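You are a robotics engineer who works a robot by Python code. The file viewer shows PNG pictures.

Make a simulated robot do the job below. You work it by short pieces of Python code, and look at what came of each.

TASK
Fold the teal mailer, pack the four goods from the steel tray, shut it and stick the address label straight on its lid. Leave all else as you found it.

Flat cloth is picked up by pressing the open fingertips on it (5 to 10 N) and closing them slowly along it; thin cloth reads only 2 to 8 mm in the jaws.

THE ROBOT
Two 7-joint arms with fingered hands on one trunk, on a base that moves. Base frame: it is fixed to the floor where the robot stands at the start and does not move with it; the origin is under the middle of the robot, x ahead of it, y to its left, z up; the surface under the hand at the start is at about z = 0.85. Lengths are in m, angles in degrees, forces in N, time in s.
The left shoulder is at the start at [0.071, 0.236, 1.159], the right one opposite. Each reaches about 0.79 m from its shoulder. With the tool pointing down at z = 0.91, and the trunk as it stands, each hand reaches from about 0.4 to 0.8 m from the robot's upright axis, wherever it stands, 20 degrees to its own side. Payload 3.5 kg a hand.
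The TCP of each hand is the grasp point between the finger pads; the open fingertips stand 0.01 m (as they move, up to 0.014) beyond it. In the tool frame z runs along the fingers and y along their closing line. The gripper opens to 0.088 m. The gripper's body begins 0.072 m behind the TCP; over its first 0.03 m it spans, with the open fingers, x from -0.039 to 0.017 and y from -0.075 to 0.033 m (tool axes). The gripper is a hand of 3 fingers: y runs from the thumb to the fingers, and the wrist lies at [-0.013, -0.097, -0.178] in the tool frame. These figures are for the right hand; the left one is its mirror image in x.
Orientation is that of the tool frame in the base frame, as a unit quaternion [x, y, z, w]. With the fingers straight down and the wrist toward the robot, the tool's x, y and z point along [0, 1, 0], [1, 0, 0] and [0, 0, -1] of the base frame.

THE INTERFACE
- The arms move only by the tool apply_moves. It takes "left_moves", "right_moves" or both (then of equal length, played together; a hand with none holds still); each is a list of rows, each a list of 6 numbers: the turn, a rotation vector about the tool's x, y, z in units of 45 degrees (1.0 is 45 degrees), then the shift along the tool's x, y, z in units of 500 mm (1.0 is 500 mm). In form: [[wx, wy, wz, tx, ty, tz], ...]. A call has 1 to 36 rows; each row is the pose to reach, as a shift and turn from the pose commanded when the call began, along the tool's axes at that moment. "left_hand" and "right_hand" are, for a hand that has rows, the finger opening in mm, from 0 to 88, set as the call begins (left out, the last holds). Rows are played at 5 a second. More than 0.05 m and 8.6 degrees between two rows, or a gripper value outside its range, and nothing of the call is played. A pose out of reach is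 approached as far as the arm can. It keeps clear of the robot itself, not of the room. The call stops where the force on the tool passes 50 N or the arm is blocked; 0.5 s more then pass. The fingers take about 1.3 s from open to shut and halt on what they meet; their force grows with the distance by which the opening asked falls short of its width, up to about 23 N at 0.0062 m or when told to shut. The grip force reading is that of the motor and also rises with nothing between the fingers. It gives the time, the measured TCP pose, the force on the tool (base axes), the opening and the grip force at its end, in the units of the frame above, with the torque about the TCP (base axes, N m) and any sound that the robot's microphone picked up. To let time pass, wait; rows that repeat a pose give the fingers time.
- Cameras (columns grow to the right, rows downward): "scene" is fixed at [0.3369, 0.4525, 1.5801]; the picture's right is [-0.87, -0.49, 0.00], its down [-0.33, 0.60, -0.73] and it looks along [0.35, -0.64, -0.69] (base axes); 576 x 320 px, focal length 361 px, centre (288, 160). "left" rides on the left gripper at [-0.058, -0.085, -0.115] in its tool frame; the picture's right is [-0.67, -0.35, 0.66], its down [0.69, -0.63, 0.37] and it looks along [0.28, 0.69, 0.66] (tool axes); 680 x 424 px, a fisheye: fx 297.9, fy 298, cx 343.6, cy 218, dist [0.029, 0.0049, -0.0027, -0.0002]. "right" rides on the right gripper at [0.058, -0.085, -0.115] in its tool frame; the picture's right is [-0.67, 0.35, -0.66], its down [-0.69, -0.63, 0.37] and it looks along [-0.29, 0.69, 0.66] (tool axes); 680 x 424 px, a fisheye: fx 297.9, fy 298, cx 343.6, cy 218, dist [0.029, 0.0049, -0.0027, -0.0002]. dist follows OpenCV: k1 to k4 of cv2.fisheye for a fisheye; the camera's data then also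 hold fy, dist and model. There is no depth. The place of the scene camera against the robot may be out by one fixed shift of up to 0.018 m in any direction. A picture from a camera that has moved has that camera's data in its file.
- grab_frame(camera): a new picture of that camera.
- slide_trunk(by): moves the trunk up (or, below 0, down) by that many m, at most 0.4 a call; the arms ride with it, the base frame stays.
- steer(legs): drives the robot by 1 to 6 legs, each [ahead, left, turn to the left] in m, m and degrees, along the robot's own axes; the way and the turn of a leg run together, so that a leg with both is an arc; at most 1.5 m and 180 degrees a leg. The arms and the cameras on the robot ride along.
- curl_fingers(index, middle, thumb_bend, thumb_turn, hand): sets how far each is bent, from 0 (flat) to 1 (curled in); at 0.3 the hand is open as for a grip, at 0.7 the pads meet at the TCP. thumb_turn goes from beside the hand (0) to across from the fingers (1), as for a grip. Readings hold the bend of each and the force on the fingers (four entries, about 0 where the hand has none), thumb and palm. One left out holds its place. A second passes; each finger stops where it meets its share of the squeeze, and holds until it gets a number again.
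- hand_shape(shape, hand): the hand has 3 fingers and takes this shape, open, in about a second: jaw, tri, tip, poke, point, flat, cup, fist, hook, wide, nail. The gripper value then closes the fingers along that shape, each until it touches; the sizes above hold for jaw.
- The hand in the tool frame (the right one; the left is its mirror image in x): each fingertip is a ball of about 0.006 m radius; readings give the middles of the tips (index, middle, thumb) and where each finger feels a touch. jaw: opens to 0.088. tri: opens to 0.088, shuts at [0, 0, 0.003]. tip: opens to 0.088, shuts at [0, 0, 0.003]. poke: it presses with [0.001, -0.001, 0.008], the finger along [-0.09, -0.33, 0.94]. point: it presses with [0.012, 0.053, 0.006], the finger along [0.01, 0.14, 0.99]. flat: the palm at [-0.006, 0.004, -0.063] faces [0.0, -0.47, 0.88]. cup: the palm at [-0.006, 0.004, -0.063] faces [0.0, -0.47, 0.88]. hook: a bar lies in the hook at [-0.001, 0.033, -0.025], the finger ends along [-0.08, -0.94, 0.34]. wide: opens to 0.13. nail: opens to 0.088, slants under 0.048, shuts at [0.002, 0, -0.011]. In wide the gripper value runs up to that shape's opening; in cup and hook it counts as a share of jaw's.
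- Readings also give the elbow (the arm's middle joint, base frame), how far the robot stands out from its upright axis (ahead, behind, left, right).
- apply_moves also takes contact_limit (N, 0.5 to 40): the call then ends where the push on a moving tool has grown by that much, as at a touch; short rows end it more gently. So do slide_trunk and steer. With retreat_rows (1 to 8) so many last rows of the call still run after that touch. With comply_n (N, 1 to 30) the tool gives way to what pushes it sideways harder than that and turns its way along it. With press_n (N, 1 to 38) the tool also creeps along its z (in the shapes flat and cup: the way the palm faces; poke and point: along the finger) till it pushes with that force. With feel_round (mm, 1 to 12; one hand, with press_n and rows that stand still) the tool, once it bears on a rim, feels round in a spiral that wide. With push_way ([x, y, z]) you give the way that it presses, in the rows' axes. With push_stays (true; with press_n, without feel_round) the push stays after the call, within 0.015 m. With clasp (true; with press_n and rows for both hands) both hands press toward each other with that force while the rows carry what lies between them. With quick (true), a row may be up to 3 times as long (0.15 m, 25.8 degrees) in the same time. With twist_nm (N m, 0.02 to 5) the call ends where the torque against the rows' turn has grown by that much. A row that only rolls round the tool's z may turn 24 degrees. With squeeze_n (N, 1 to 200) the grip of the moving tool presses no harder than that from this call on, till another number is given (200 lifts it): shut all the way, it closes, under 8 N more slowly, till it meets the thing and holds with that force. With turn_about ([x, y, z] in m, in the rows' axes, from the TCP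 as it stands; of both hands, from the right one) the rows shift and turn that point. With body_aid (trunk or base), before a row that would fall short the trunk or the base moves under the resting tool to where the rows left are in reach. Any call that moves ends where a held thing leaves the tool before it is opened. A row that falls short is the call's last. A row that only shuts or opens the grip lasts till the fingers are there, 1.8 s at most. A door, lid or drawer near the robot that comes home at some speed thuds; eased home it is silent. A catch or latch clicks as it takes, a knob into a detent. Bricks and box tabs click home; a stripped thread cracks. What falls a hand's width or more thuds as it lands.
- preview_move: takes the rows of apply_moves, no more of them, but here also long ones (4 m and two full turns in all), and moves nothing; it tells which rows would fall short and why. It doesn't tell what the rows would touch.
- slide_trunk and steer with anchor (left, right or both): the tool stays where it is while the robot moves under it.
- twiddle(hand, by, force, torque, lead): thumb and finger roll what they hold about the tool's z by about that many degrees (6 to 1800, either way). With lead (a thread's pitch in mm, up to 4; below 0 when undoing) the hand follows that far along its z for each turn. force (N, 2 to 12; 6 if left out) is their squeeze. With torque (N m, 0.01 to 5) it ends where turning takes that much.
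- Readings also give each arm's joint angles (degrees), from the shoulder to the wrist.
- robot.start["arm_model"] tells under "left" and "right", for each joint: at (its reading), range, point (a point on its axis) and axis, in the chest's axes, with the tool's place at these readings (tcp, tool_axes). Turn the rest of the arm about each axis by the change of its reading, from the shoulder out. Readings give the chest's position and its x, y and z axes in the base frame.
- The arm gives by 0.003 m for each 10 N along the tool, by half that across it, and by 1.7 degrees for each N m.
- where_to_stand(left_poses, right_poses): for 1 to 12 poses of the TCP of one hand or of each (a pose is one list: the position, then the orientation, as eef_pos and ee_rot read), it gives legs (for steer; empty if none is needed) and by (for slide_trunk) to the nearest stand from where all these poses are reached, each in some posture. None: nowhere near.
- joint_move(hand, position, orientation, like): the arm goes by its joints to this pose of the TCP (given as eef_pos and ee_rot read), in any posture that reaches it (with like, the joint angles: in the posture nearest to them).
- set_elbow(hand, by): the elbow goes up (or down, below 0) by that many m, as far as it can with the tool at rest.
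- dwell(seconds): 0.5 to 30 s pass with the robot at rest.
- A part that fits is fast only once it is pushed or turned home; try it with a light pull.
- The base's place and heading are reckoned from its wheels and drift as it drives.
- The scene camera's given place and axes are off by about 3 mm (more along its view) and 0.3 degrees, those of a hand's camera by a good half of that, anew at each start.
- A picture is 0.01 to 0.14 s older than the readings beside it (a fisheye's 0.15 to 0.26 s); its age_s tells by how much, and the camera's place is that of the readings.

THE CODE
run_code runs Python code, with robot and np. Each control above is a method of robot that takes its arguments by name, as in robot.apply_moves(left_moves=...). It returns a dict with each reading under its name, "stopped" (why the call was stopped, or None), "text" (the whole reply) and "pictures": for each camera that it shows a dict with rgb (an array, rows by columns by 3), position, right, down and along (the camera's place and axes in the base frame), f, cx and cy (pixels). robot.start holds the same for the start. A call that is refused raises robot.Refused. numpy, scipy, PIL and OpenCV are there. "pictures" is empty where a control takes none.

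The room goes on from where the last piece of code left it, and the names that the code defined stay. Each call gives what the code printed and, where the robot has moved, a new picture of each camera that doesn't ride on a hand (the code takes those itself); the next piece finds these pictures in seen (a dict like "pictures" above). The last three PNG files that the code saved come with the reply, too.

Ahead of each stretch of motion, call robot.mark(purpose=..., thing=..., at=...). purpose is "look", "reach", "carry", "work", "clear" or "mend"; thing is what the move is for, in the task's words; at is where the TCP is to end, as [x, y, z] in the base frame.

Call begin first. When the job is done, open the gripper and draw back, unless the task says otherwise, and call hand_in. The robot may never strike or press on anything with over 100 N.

Request:
begin()

```text
The code runs in /workdir/runs/start0.
time: 0.0
left_eef_pos: [0.5563, 0.0633, 1.0974]
left_ee_rot: [0.707, 0.707, 0.0, -0.001]
left_force: [-0.7, 0.5, 0.0]
left_ft_torque: [0.01, 0.0, 0.02]
left_gripper_width: 0.0876
left_grip_force: 0.0
left_shape: jaw
left_bend: [0.3, 0.3, 0.3, 0.97]
left_finger forces: [0.1, 0.0, 0.0, 0.0, 0.0, 0.0]
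left_fingertips: [[-0.0062, 0.0494, 0.0023], [0.0085, 0.0501, 0.0036], [-0.0002, -0.05, 0.0006]]
left_joint angles: [72.4, -15.2, 12.4, 96.6, 45.6, -160.2, 73.5]
left_elbow: [0.3091, 0.1007, 1.033]
right_eef_pos: [0.3698, -0.3124, 1.0462]
right_ee_rot: [0.708, 0.706, 0.0, -0.001]
right_force: [0.5, 0.4, 0.2]
right_ft_torque: [-0.02, 0.0, 0.01]
right_gripper_width: 0.0875
right_grip_force: 0.0
right_shape: jaw
right_bend: [0.3, 0.3, 0.3, 0.97]
right_finger forces: [0.0, 0.0, 0.0, 0.0, 0.1, 0.1]
right_fingertips: [[0.0051, 0.049, 0.0017], [-0.0089, 0.0495, 0.0031], [0.0, -0.0503, 0.001]]
right_joint angles: [8.6, 89.9, 19.6, 142.5, 105.0, -97.5, 85.4]
right_elbow: [0.0974, -0.5408, 1.1571]
trunk travel left (down, up): [-0.23, 0.225]
robot x, y, heading: [0.0007, 0.0019, -0.4]
stands out: [0.621, 0.23, 0.318, 0.607]
chest position: [0.0135, -0.0008, 1.1526]
chest axes: [[0.9906, 0.0002, -0.1367], [0.0, 1.0, 0.0017], [0.1367, -0.0017, 0.9906]]
at 0 s; pictures: scene
```

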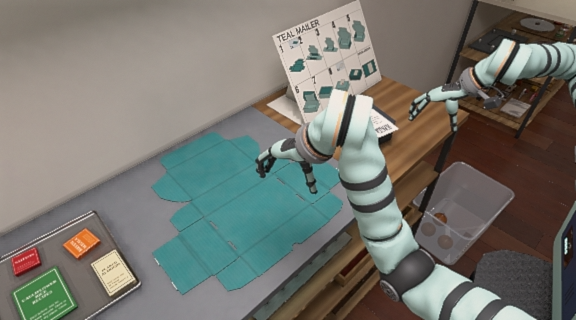

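```python
from PIL import Image
import cv2, json
print(robot.start.keys())
print(robot.start['text'])
print(robot.start['arm_model'])
P={}
for c in ['scene','left','right']:
    r=robot.grab_frame(camera=c)
    p=r['pictures'][c]
    P[c]=p
    print(c,{k:v for k,v in p.items() if k!='rgb'})
    im=Image.fromarray(p['rgb'])
    s=3 if c=='scene' else 2
    im.resize((im.width*s,im.height*s),Image.LANCZOS).save(f'{c}.png')
```

```text
dict_keys(['stopped', 'text', 'time', 'left_eef_pos', 'left_ee_rot', 'left_force', 'left_ft_torque', 'left_gripper_width', 'left_grip_force', 'left_shape', 'left_bend', 'left_finger forces', 'left_fingertips', 'left_joint angles', 'left_elbow', 'right_eef_pos', 'right_ee_rot', 'right_force', 'right_ft_torque', 'right_gripper_width', 'right_grip_force', 'right_shape', 'right_bend', 'right_finger forces', 'right_fingertips', 'right_joint angles', 'right_elbow', 'trunk travel left (down, up)', 'robot x, y, heading', 'stands out', 'chest position', 'chest axes', 'pictures', 'arm_model'])
time: 0.0
left_eef_pos: [0.5563, 0.0633, 1.0974]
left_ee_rot: [0.707, 0.707, 0.0, -0.001]
left_force: [-0.7, 0.5, 0.0]
left_ft_torque: [0.01, 0.0, 0.02]
left_gripper_width: 0.0876
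left_grip_force: 0.0
left_shape: jaw
left_bend: [0.3, 0.3, 0.3, 0.97]
left_finger forces: [0.1, 0.0, 0.0, 0.0, 0.0, 0.0]
left_fingertips: [[-0.0062, 0.0494, 0.0023], [0.0085, 0.0501, 0.0036], [-0.0002, -0.05, 0.0006]]
left_joint angles: [72.4, -15.2, 12.4, 96.6, 45.6, -160.2, 73.5]
left_elbow: [0.3091, 0.1007, 1.033]
right_eef_pos: [0.3698, -0.3124, 1.0462]
right_ee_rot: [0.708, 0.706, 0.0, -0.001]
right_force: [0.5, 0.4, 0.2]
right_ft_torque: [-0.02, 0.0, 0.01]
right_gripper_width: 0.0875
right_grip_force: 0.0
right_shape: jaw
right_bend: [0.3, 0.3, 0.3, 0.97]
right_finger forces: [0.0, 0.0, 0.0, 0.0, 0.1, 0.1]
right_fingertips: [[0.0051, 0.049, 0.0017], [-0.0089, 0.0495, 0.0031], [0.0, -0.0503, 0.001]]
right_joint angles: [8.6, 89.9, 19.6, 142.5, 105.0, -97.5, 85.4]
right_elbow: [0.0974, -0.5408, 1.1571]
trunk travel left (down, up): [-0.23, 0.225]
robot x, y, heading: [0.0007, 0.0019, -0.4]
stands out: [0.621, 0.23, 0.318, 0.607]
chest position: [0.0135, -0.0008, 1.1526]
chest axes: [[0.9906, 0.0002, -0.1367], [0.0, 1.0, 0.0017], [0.1367, -0.0017, 0.9906]]
{'left': {'at': [72.44, -15.23, 12.4, 96.56, 45.62, -160.25, 73.49], 'range': [[-66.0, 170.0], [-23.0, 147.0], [-147.0, 147.0], [2.0, 144.0], [-164.0, 164.0], [-164.0, 164.0], [-172.0, 172.0]], 'point': [[0.0369, 0.1749, 0.0006], [0.0558, 0.2382, 0.0138], [0.1286, 0.1987, -0.0222], [0.3101, 0.1038, -0.08], [0.3626, 0.0873, -0.0015], [0.4224, 0.0796, 0.1834], [0.4613, 0.0795, 0.1444]], 'axis': [[0.0006, -0.9558, -0.2939], [0.2993, -0.2803, 0.9121], [-0.8058, 0.4377, 0.3989], [-0.4348, -0.8946, 0.1032], [-0.3074, 0.0397, -0.9507], [-0.941, -0.2464, -0.2321], [-0.7065, 0.0016, 0.7077]], 'slides': [False, False, False, False, False, False, False], 'tcp': [0.543, 0.0666, 0.0207], 'tool_axes': [[0.0002, 1.0, -0.0021], [0.9904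, 0.0001, 0.1384], [0.1384, -0.0021, -0.9904]]}, 'right': {'at': [8.63, 89.89, 19.56, 142.49, 105.05, -97.48, 85.42], 'range': [[-66.0, 170.0], [-23.0, 147.0], [-147.0, 147.0], [2.0, 144.0], [-164.0, 164.0], [-164.0, 164.0], [-172.0, 172.0]], 'point': [[0.0368, -0.1711, 0.0012], [0.0398, -0.2384, 0.0015], [0.0438, -0.3287, 0.0018], [0.0786, -0.5381, 0.016], [0.1455, -0.4799, 0.0526], [0.2431, -0.3211, 0.1076], [0.282, -0.3212, 0.0687]], 'axis': [[-0.001, -0.9548, 0.2971], [-0.9883, -0.0444, -0.1459], [0.0444, -0.999, 0.003], [-0.4683, -0.0181, 0.8834], [0.502, 0.8173, 0.2829], [0.9644, -0.0688, 0.2554], [0.706, -0.0019, -0.7082]], 'slides': [False, False, False, False, False, False, False], 'tcp': [0.3636, -0.3088, -0.0552], 'tool_axes': [[0.0003, 1.0, -0.0024], [0.9905, 0.0001, 0.1377], [0.1377, -0.0024, -0.9905]]}}
scene {'position': array([0.3369, 0.4525, 1.5801]), 'right': array([-0.8743, -0.4853,  0.    ]), 'down': array([-0.3333,  0.6005, -0.7269]), 'along': array([ 0.3527, -0.6355, -0.6868]), 'f': 360.8, 'cx': 288.0, 'cy': 160.0, 'age_s': 0.118}
left {'position': array([0.4721, 0.0048, 1.2128]), 'right': array([-0.3487, -0.6691, -0.6563]), 'down': array([-0.63  ,  0.6858, -0.3645]), 'along': array([ 0.6939,  0.2863, -0.6606]), 'f': 297.9, 'cx': 343.6, 'cy': 218.0, 'fy': 298.0, 'dist': array([ 0.029 ,  0.0049, -0.0027, -0.0002]), 'model': 'fisheye', 'age_s': 0.21}
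right {'position': array([ 0.2839, -0.2546,  1.161 ]), 'right': array([ 0.3488, -0.6702,  0.6552]), 'down': array([-0.6303, -0.6851, -0.3651]), 'along': array([ 0.6936, -0.2856, -0.6613]), 'f': 297.9, 'cx': 343.6, 'cy': 218.0, 'fy': 298.0, 'dist': array([ 0.029 ,  0.0049, -0.0027, -0.0002]), 'model': 'fisheye', 'age_s': 0.21}
at 0 s; pictures: scene.png, left.png, right.png
```

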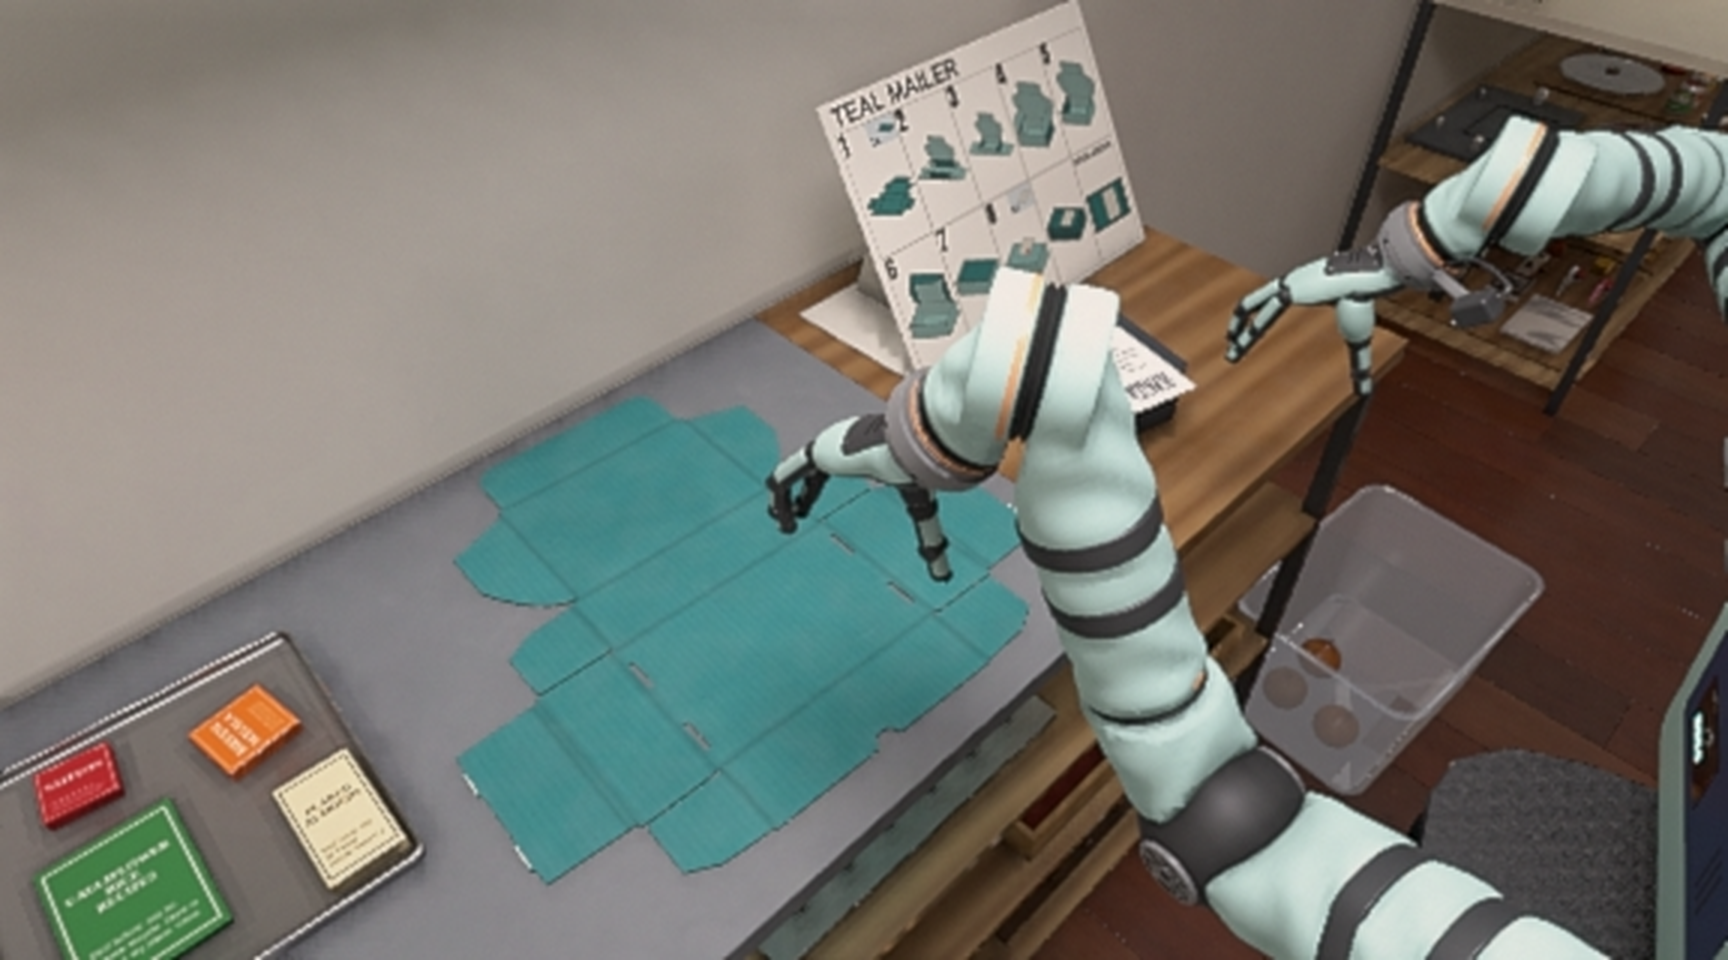

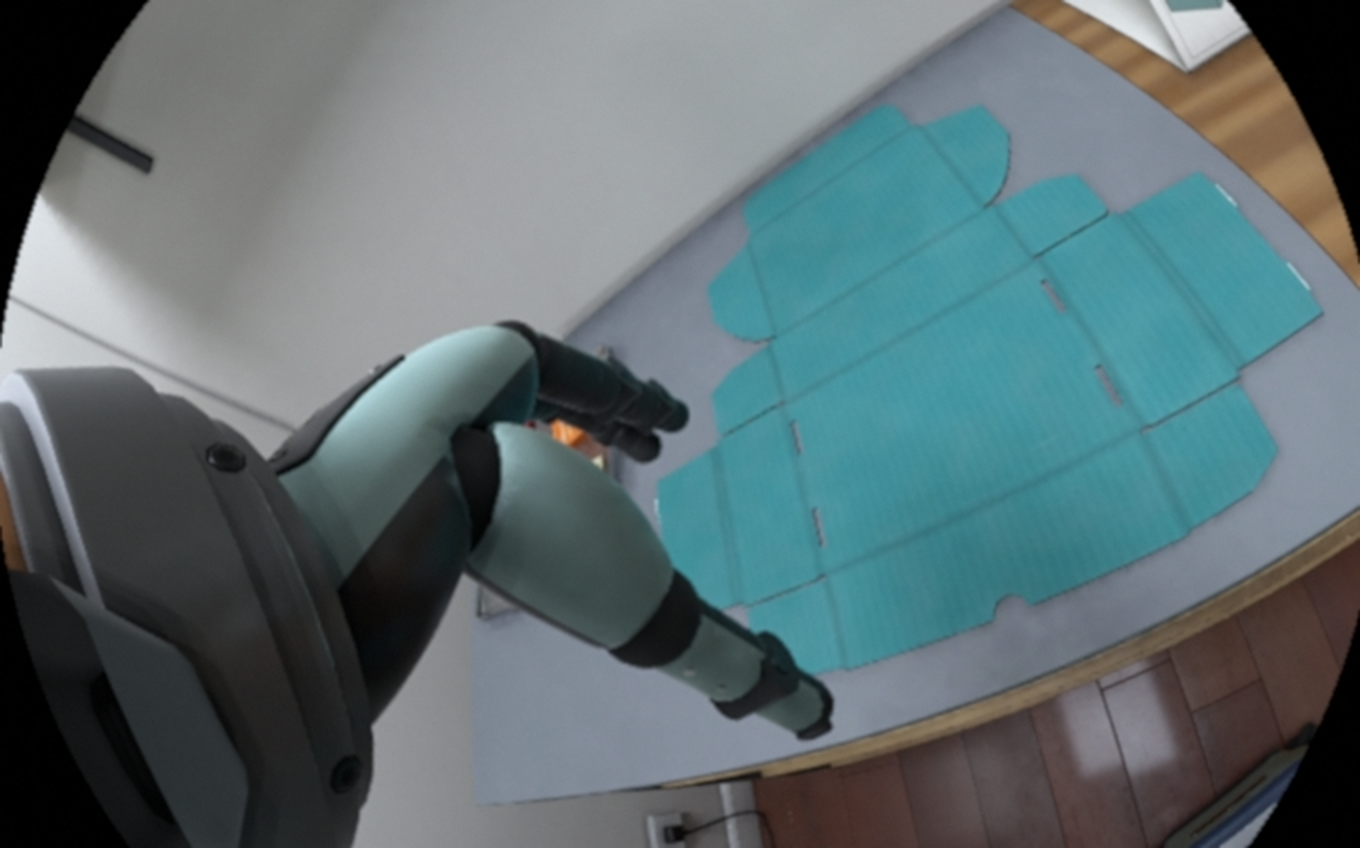

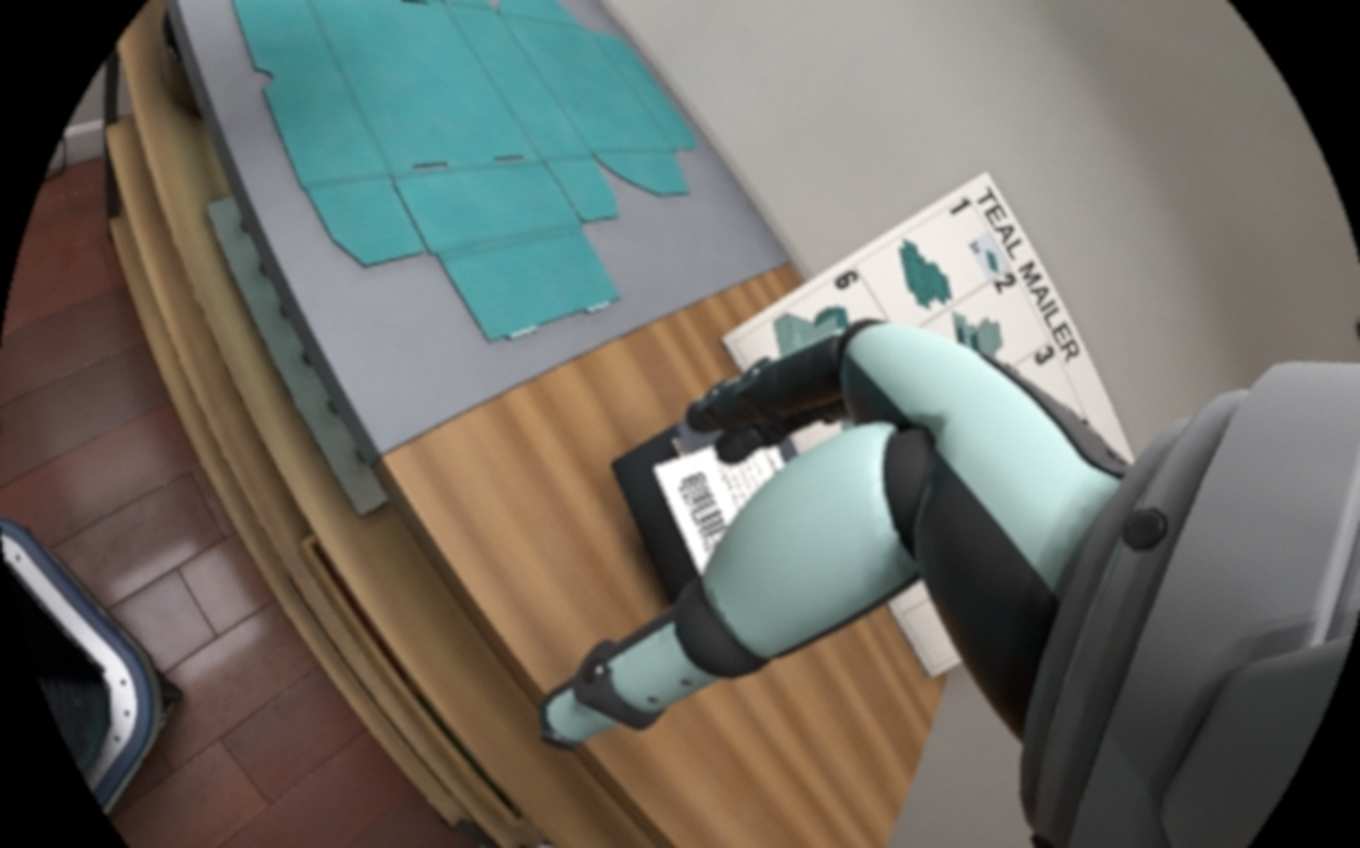

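```python
from scipy.spatial.transform import Rotation as Rot
from PIL import ImageDraw
def proj(p,X):
    X=np.asarray(X,float); d=X-p['position']
    x=d@p['right']; y=d@p['down']; z=d@p['along']
    if p.get('model')=='fisheye':
        r=np.hypot(x,y); th=np.arctan2(r,z); k=p['dist']
        td=th*(1+k[0]*th**2+k[1]*th**4+k[2]*th**6+k[3]*th**8)
        s=td/np.maximum(r,1e-9)
        return np.stack([p['cx']+p['f']*x*s,p['cy']+p['fy']*y*s],-1)
    z=np.where(z>1e-3,z,1e-3)
    return np.stack([p['cx']+p['f']*x/z,p['cy']+p['f']*y/z],-1)
def ray(p,u,v):
    if p.get('model')=='fisheye':
        a=(u-p['cx'])/p['f']; b=(v-p['cy'])/p['fy']; td=np.hypot(a,b); th=td; k=p['dist']
        for _ in range(20):
            th=td/(1+k[0]*th**2+k[1]*th**4+k[2]*th**6+k[3]*th**8)
        s=np.sin(th)/max(td,1e-9)
        d=a*s*p['right']+b*s*p['down']+np.cos(th)*p['along']
    else:
        d=(u-p['cx'])/p['f']*p['right']+(v-p['cy'])/p['f']*p['down']+p['along']
    return d/np.linalg.norm(d)
def onz(p,u,v,z):
    d=ray(p,u,v); t=(z-p['position'][2])/d[2]; return p['position']+t*d
def tri(obs):
    A=np.zeros((3,3)); b=np.zeros(3)
    for p,u,v in obs:
        d=ray(p,u,v); M=np.eye(3)-np.outer(d,d); A+=M; b+=M@p['position']
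    X=np.linalg.solve(A,b)
    return X,[float(np.linalg.norm(np.cross(ray(p,u,v),X-p['position']))) for p,u,v in obs]
def ortho(p,z,xr,yr,res=0.0006,grid=0.05,name=None):
    # image: up=+x, left=+y
    xs=np.arange(xr[1],xr[0],-res); ys=np.arange(yr[1],yr[0],-res)
    X,Y=np.meshgrid(xs,ys,indexing='ij')
    uv=proj(p,np.stack([X,Y,np.full_like(X,z)],-1)).astype(np.float32)
    im=cv2.remap(p['rgb'],uv[...,0],uv[...,1],cv2.INTER_CUBIC)
    im=Image.fromarray(im)
    if grid:
        d=ImageDraw.Draw(im)
        for x in np.arange(np.ceil(xr[0]/grid)*grid,xr[1],grid):
            r=(xr[1]-x)/res; d.text((2,r-5),f'{x:.2f}',fill=(255,255,0))
            for y in np.arange(np.ceil(yr[0]/grid)*grid,yr[1],grid):
                c=(yr[1]-y)/res; d.line([c-4,r,c+4,r],fill=(255,255,0)); d.line([c,r-4,c,r+4],fill=(255,255,0))
        for y in np.arange(np.ceil(yr[0]/grid)*grid,yr[1],grid):
            c=(yr[1]-y)/res; d.text((c-12,2),f'{y:.2f}',fill=(255,255,0))
    if name: im.save(name)
    return im
def crop(p,box,s,name=None):
    im=Image.fromarray(p['rgb']).crop(box); im=im.resize((int(im.width*s),int(im.height*s)),Image.BICUBIC)
    if name: im.save(name)
    return im
ortho(P['left'],0.852,(0.35,0.95),(-0.35,0.45),0.0006,name='a.png')
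ortho(P['scene'],0.852,(0.3,1.0),(-0.6,0.7),0.0009,name='b.png')
crop(P['scene'],(260,0,400,140),8,'c.png')
```

```text
at 0 s; pictures: a.png, b.png, c.png
```

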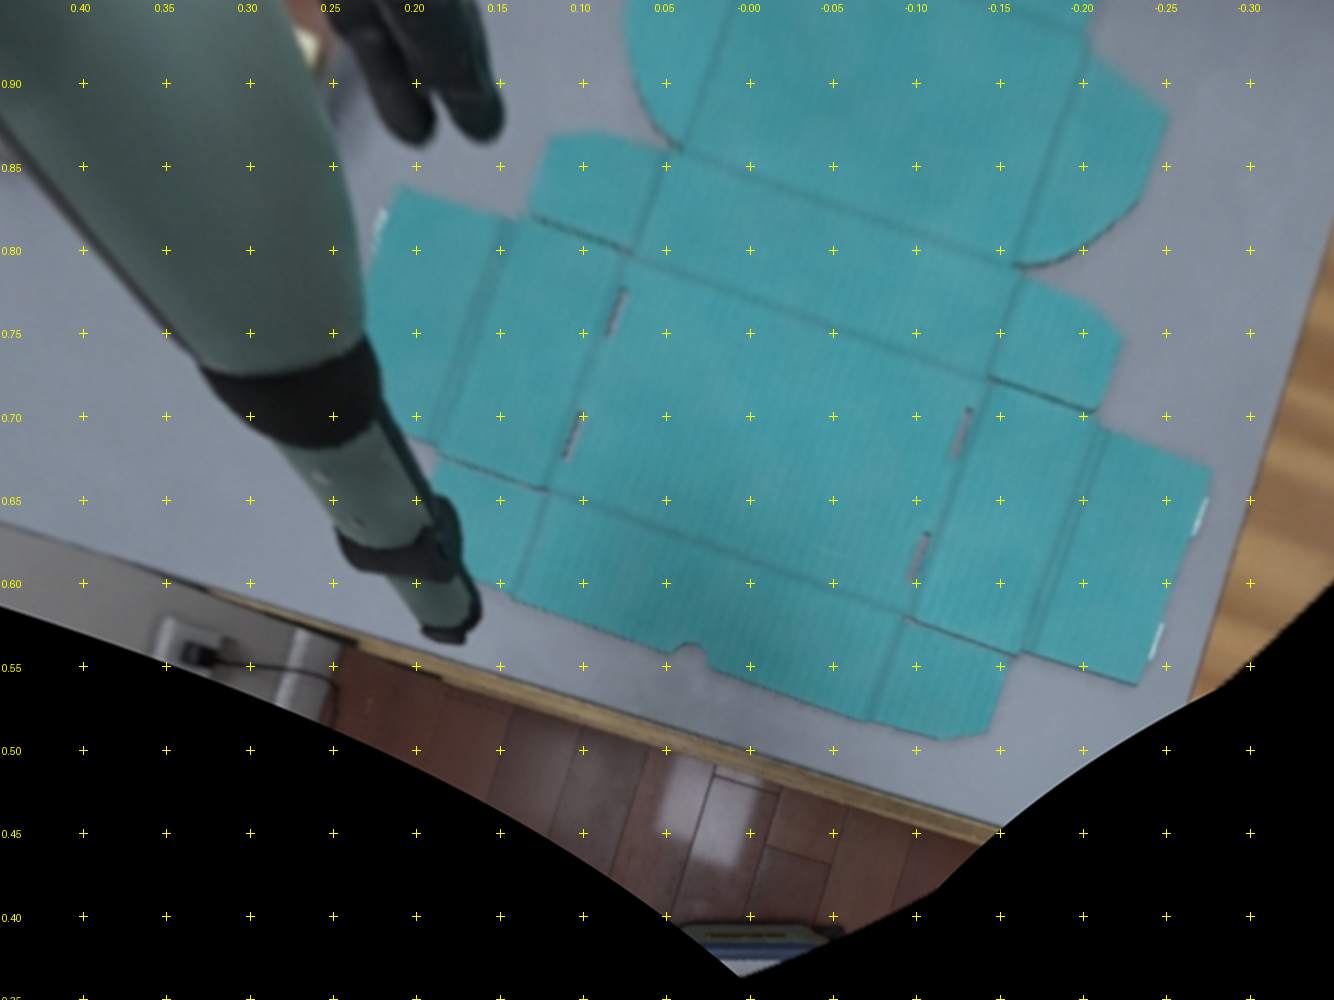

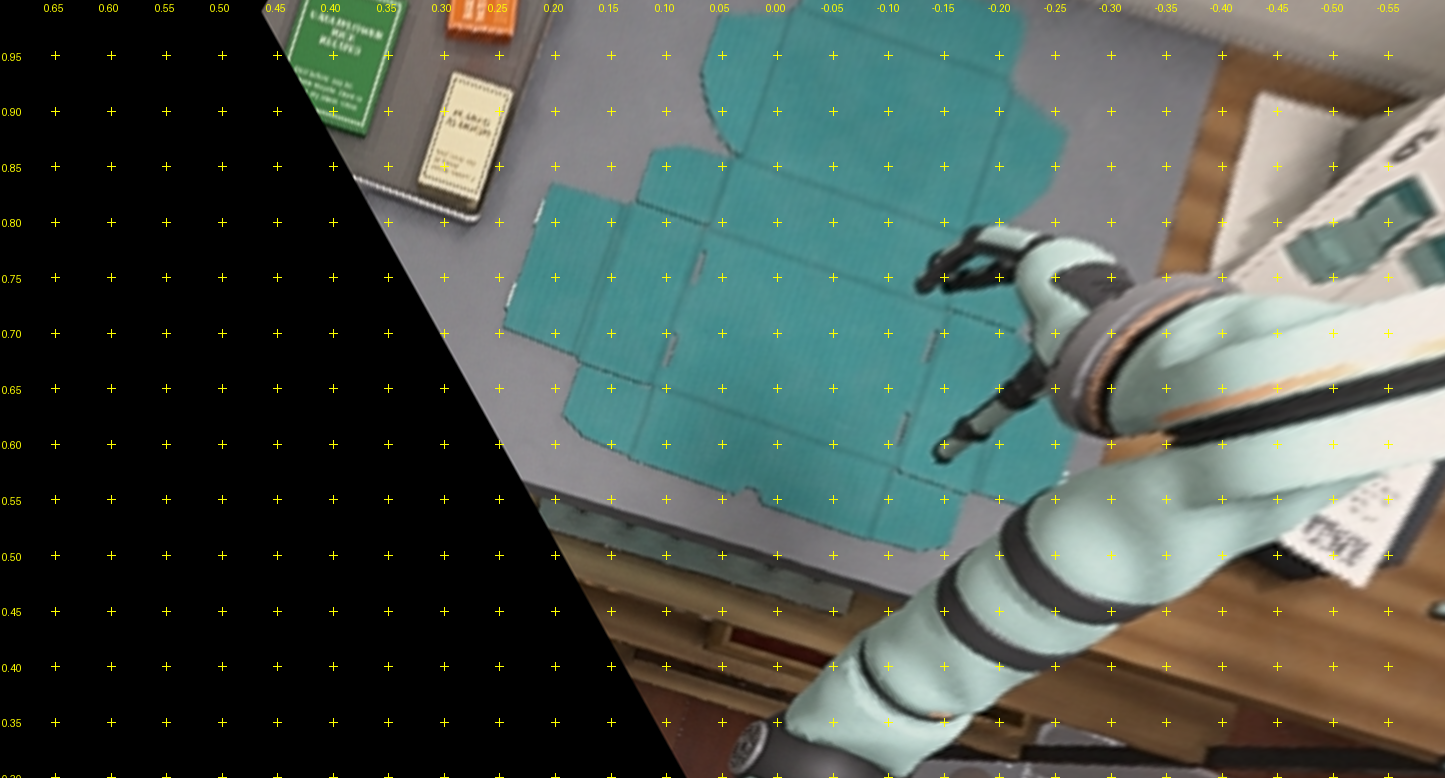

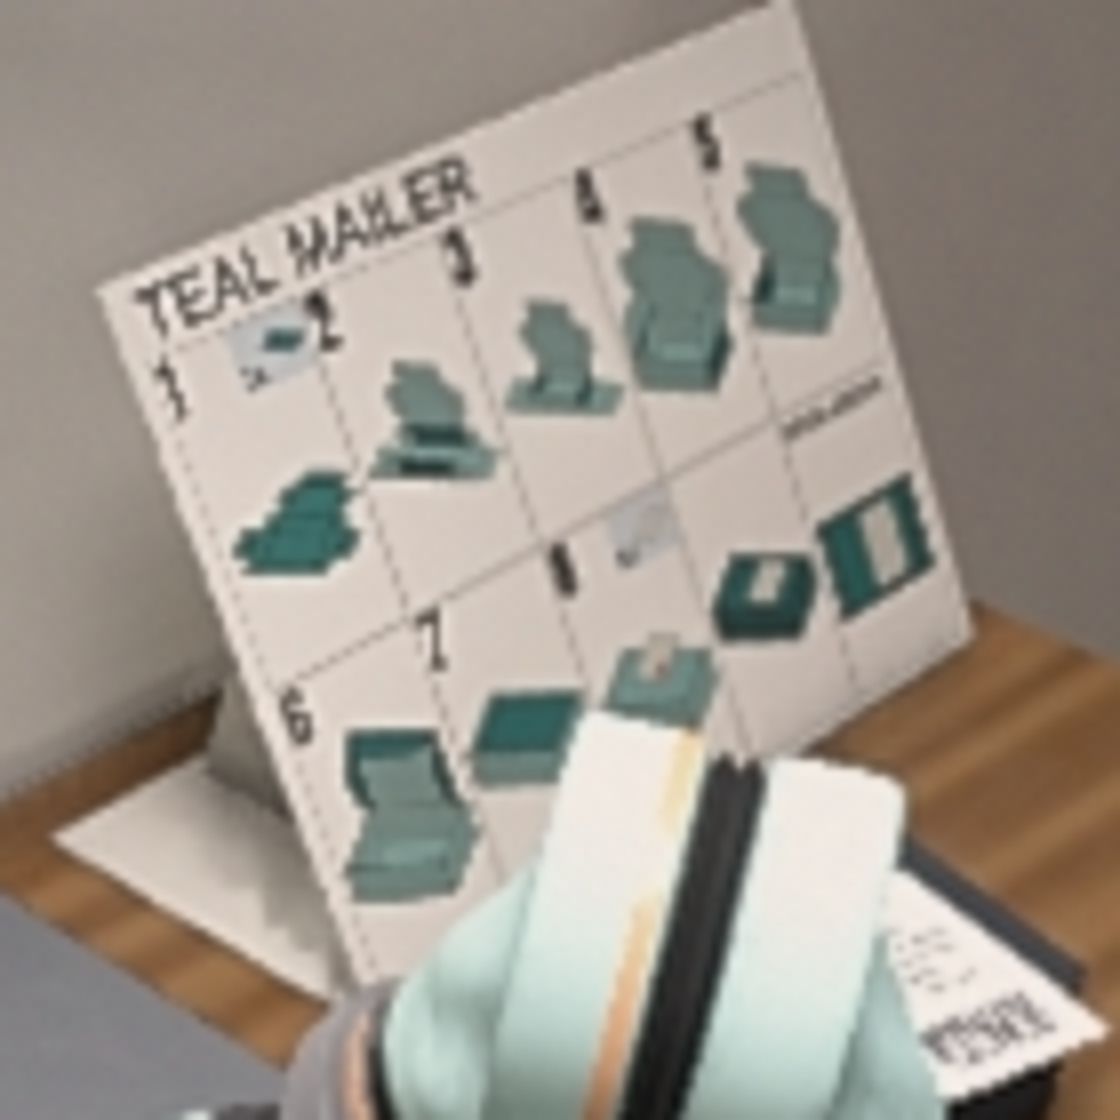

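```python
class Fr:
    def __init__(s,o,yaw):
        s.o=np.array(o,float); s.yaw=yaw; s.R=Rot.from_euler('z',yaw,degrees=True).as_matrix()
    def w(s,q): return s.o+np.asarray(q,float)@s.R.T
    def l(s,X): return (np.asarray(X,float)-s.o)@s.R
def orthoF(p,F,h,ur,vr,res=0.0005,grid=0.05,name=None,gain=None):
    us=np.arange(ur[1],ur[0],-res); vs=np.arange(vr[1],vr[0],-res)
    U,V=np.meshgrid(us,vs,indexing='ij')
    uv=proj(p,F.w(np.stack([U,V,np.full_like(U,h)],-1))).astype(np.float32)
    im=cv2.remap(p['rgb'],uv[...,0],uv[...,1],cv2.INTER_CUBIC)
    if gain:
        im=np.clip((im.astype(float)-gain[0])*gain[1],0,255).astype(np.uint8)
    im=Image.fromarray(im)
    if grid:
        d=ImageDraw.Draw(im)
        for x in np.arange(np.ceil(ur[0]/grid)*grid,ur[1],grid):
            r=(ur[1]-x)/res; d.text((2,r-5),f'{x:.2f}',fill=(255,255,0))
            for y in np.arange(np.ceil(vr[0]/grid)*grid,vr[1],grid):
                c=(vr[1]-y)/res; d.line([c-4,r,c+4,r],fill=(255,255,0)); d.line([c,r-4,c,r+4],fill=(255,255,0))
        for y in np.arange(np.ceil(vr[0]/grid)*grid,vr[1],grid):
            c=(vr[1]-y)/res; d.text((c-12,2),f'{y:.2f}',fill=(255,255,0))
    if name: im.save(name)
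    return im
def avg(c,n=6):
    ps=[robot.grab_frame(camera=c)['pictures'][c] for _ in range(n)]
    p=dict(ps[-1]); p['rgb']=np.mean([q['rgb'] for q in ps],0).round().astype(np.uint8); return p
P0={c:avg(c) for c in ['scene','left','right']}
B=Fr([0.689,-0.0115,0.852],-19.3)
for c,n in zip(['left','right','scene'],'abc'):
    orthoF(P0[c],B,0,(-0.22,0.38),(-0.33,0.33),0.0005,name=n+'.png')
```

```text
at 0 s; pictures: a.png, b.png, c.png
```

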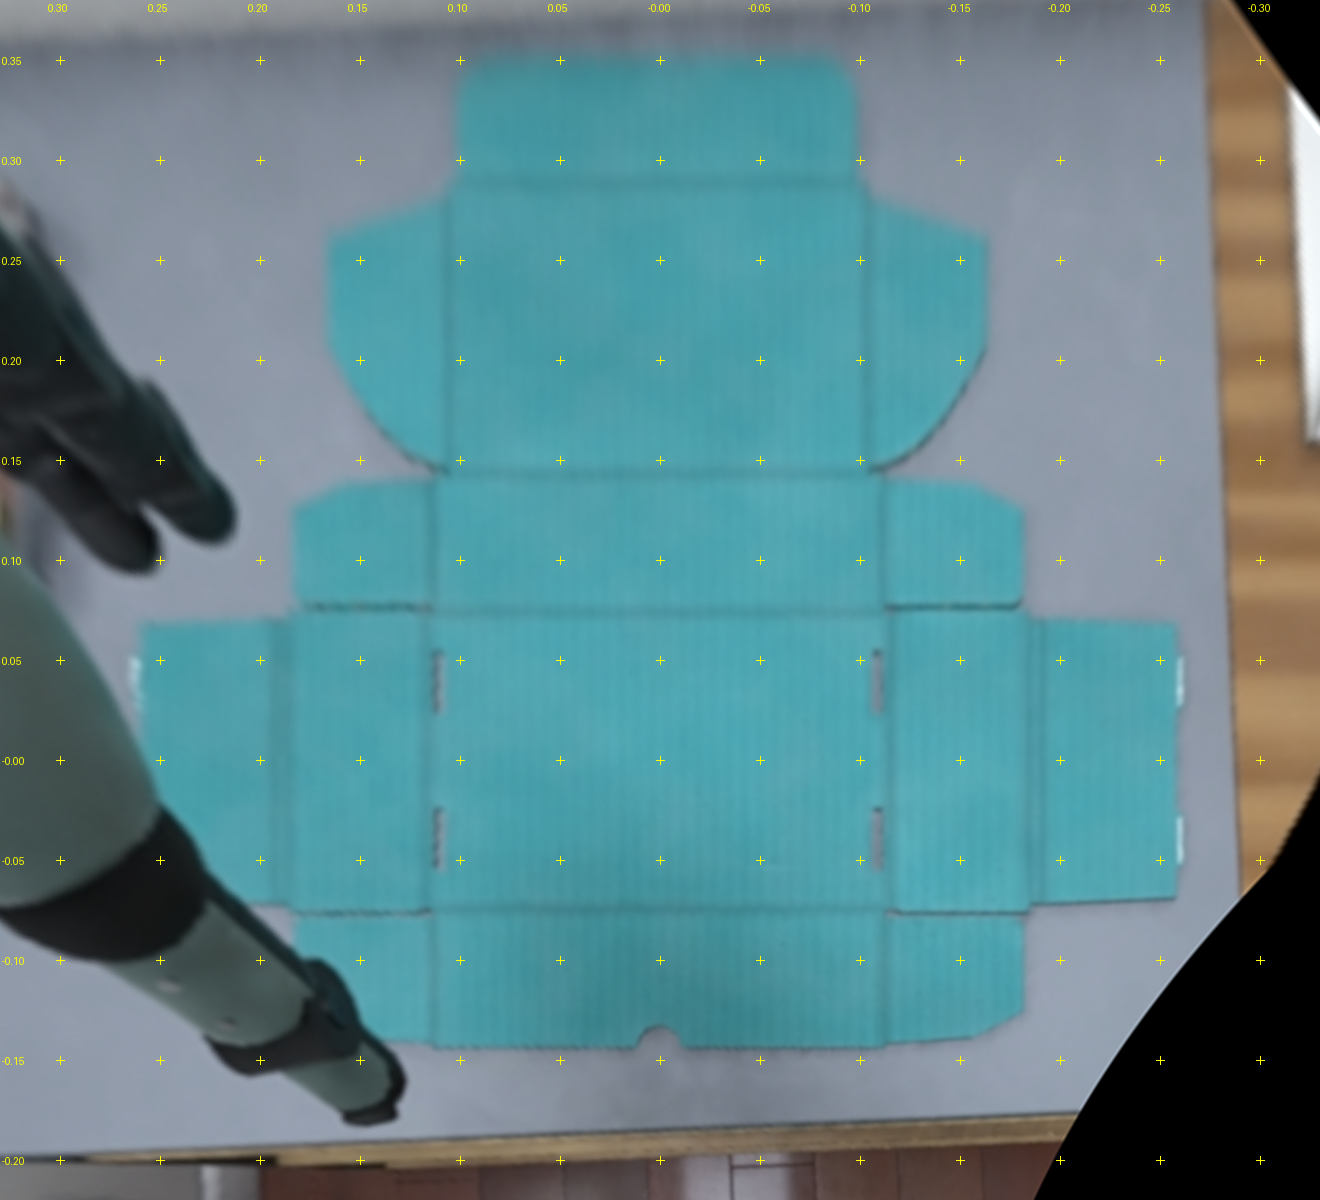

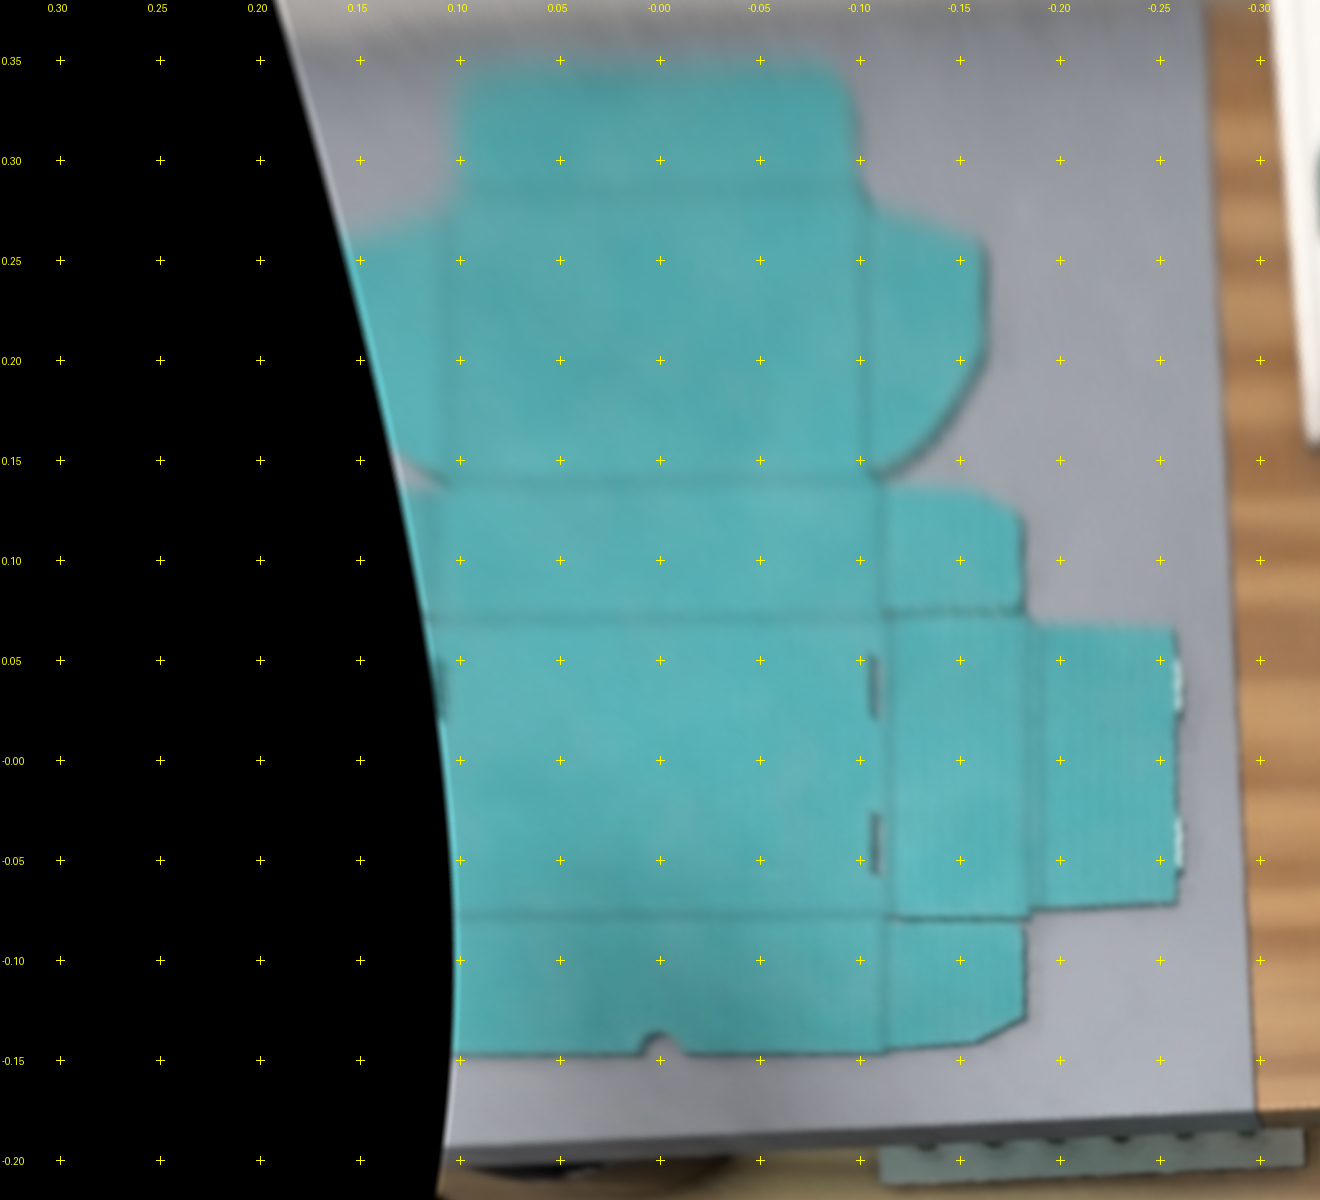

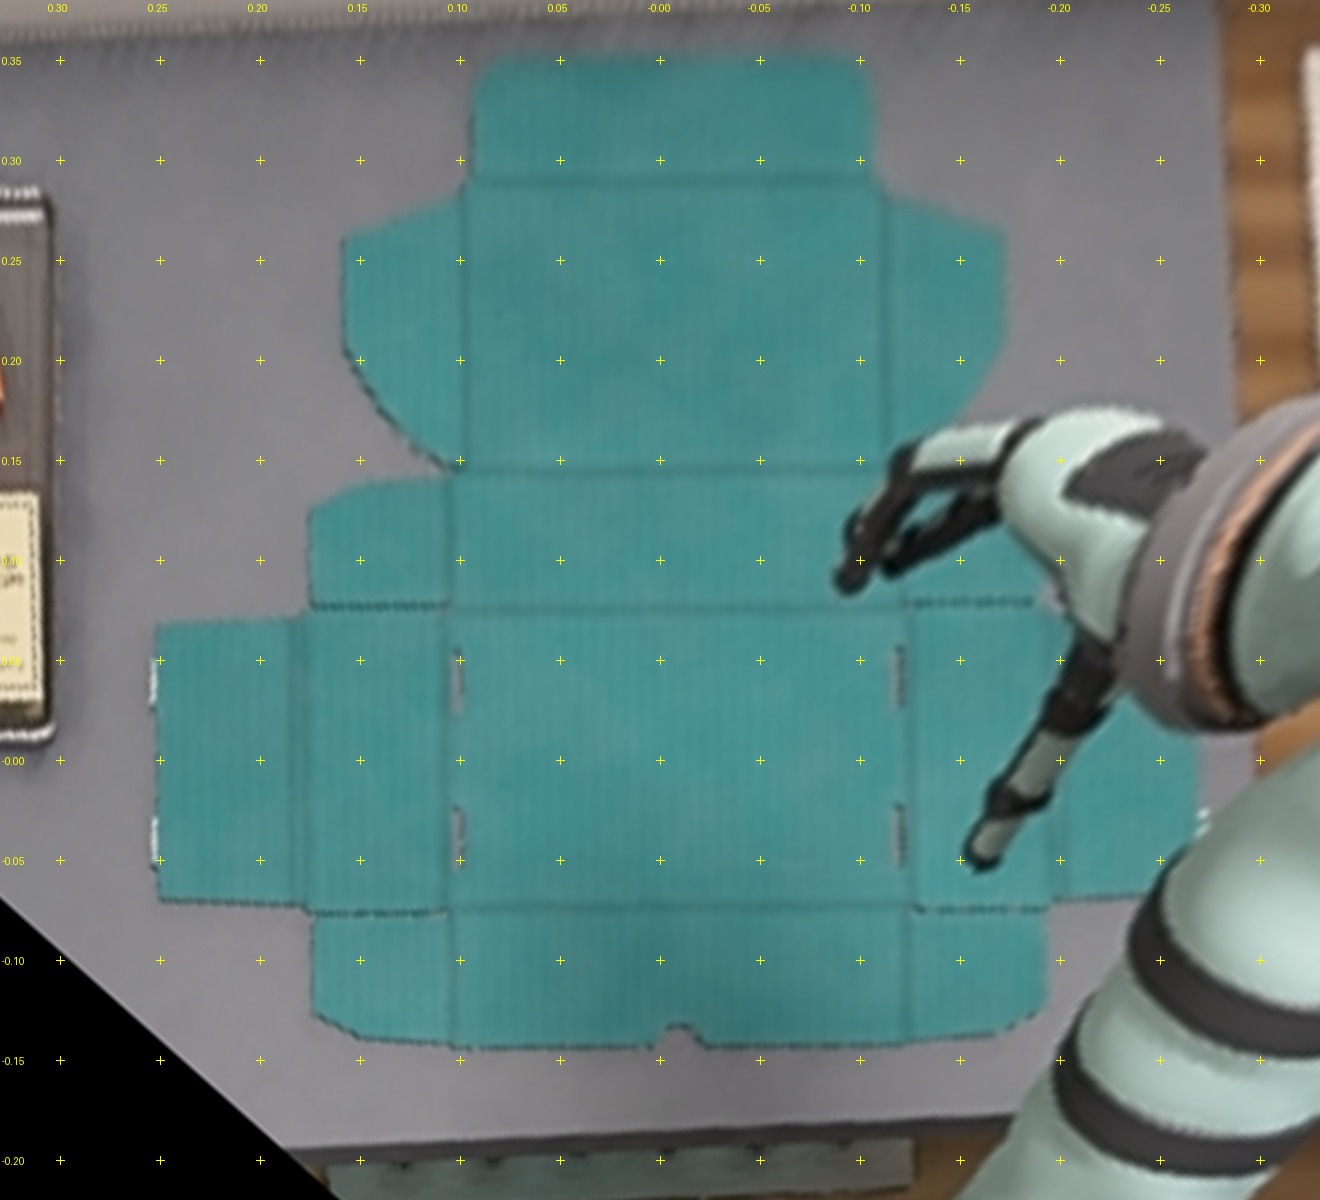

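```python
orthoF(P0['scene'],B,0.015,(-0.1,0.4),(0.2,0.7),0.0005,name='a.png')
a=crop(P0['left'],(350,300,440,390),8); b=crop(P0['left'],(270,160,360,250),8)
c=crop(P0['right'],(250,300,340,390),8); d=crop(P0['right'],(320,165,410,255),8)
im=Image.new('RGB',(1440,1440)); im.paste(a,(0,0)); im.paste(b,(720,0)); im.paste(c,(0,720)); im.paste(d,(720,720)); im.save('b.png')
orthoF(P0['right'],B,0.0,(-0.3,0.4),(-0.9,-0.2),0.0007,name='c.png')
print(B.l([0,0,0.852]))
for k in ['left','right','scene']: print(k,B.l(P0[k]['position']))
print([m for m in dir(robot) if not m.startswith('_')])
```

```text
[-0.65407977 -0.21687071  0.        ]
left [-0.21009781 -0.05630462  0.3608    ]
right [-0.30198572 -0.36332939  0.309     ]
scene [-0.48567099  0.32154952  0.7281    ]
['Refused', 'start']
at 0 s; pictures: a.png, b.png, c.png
```

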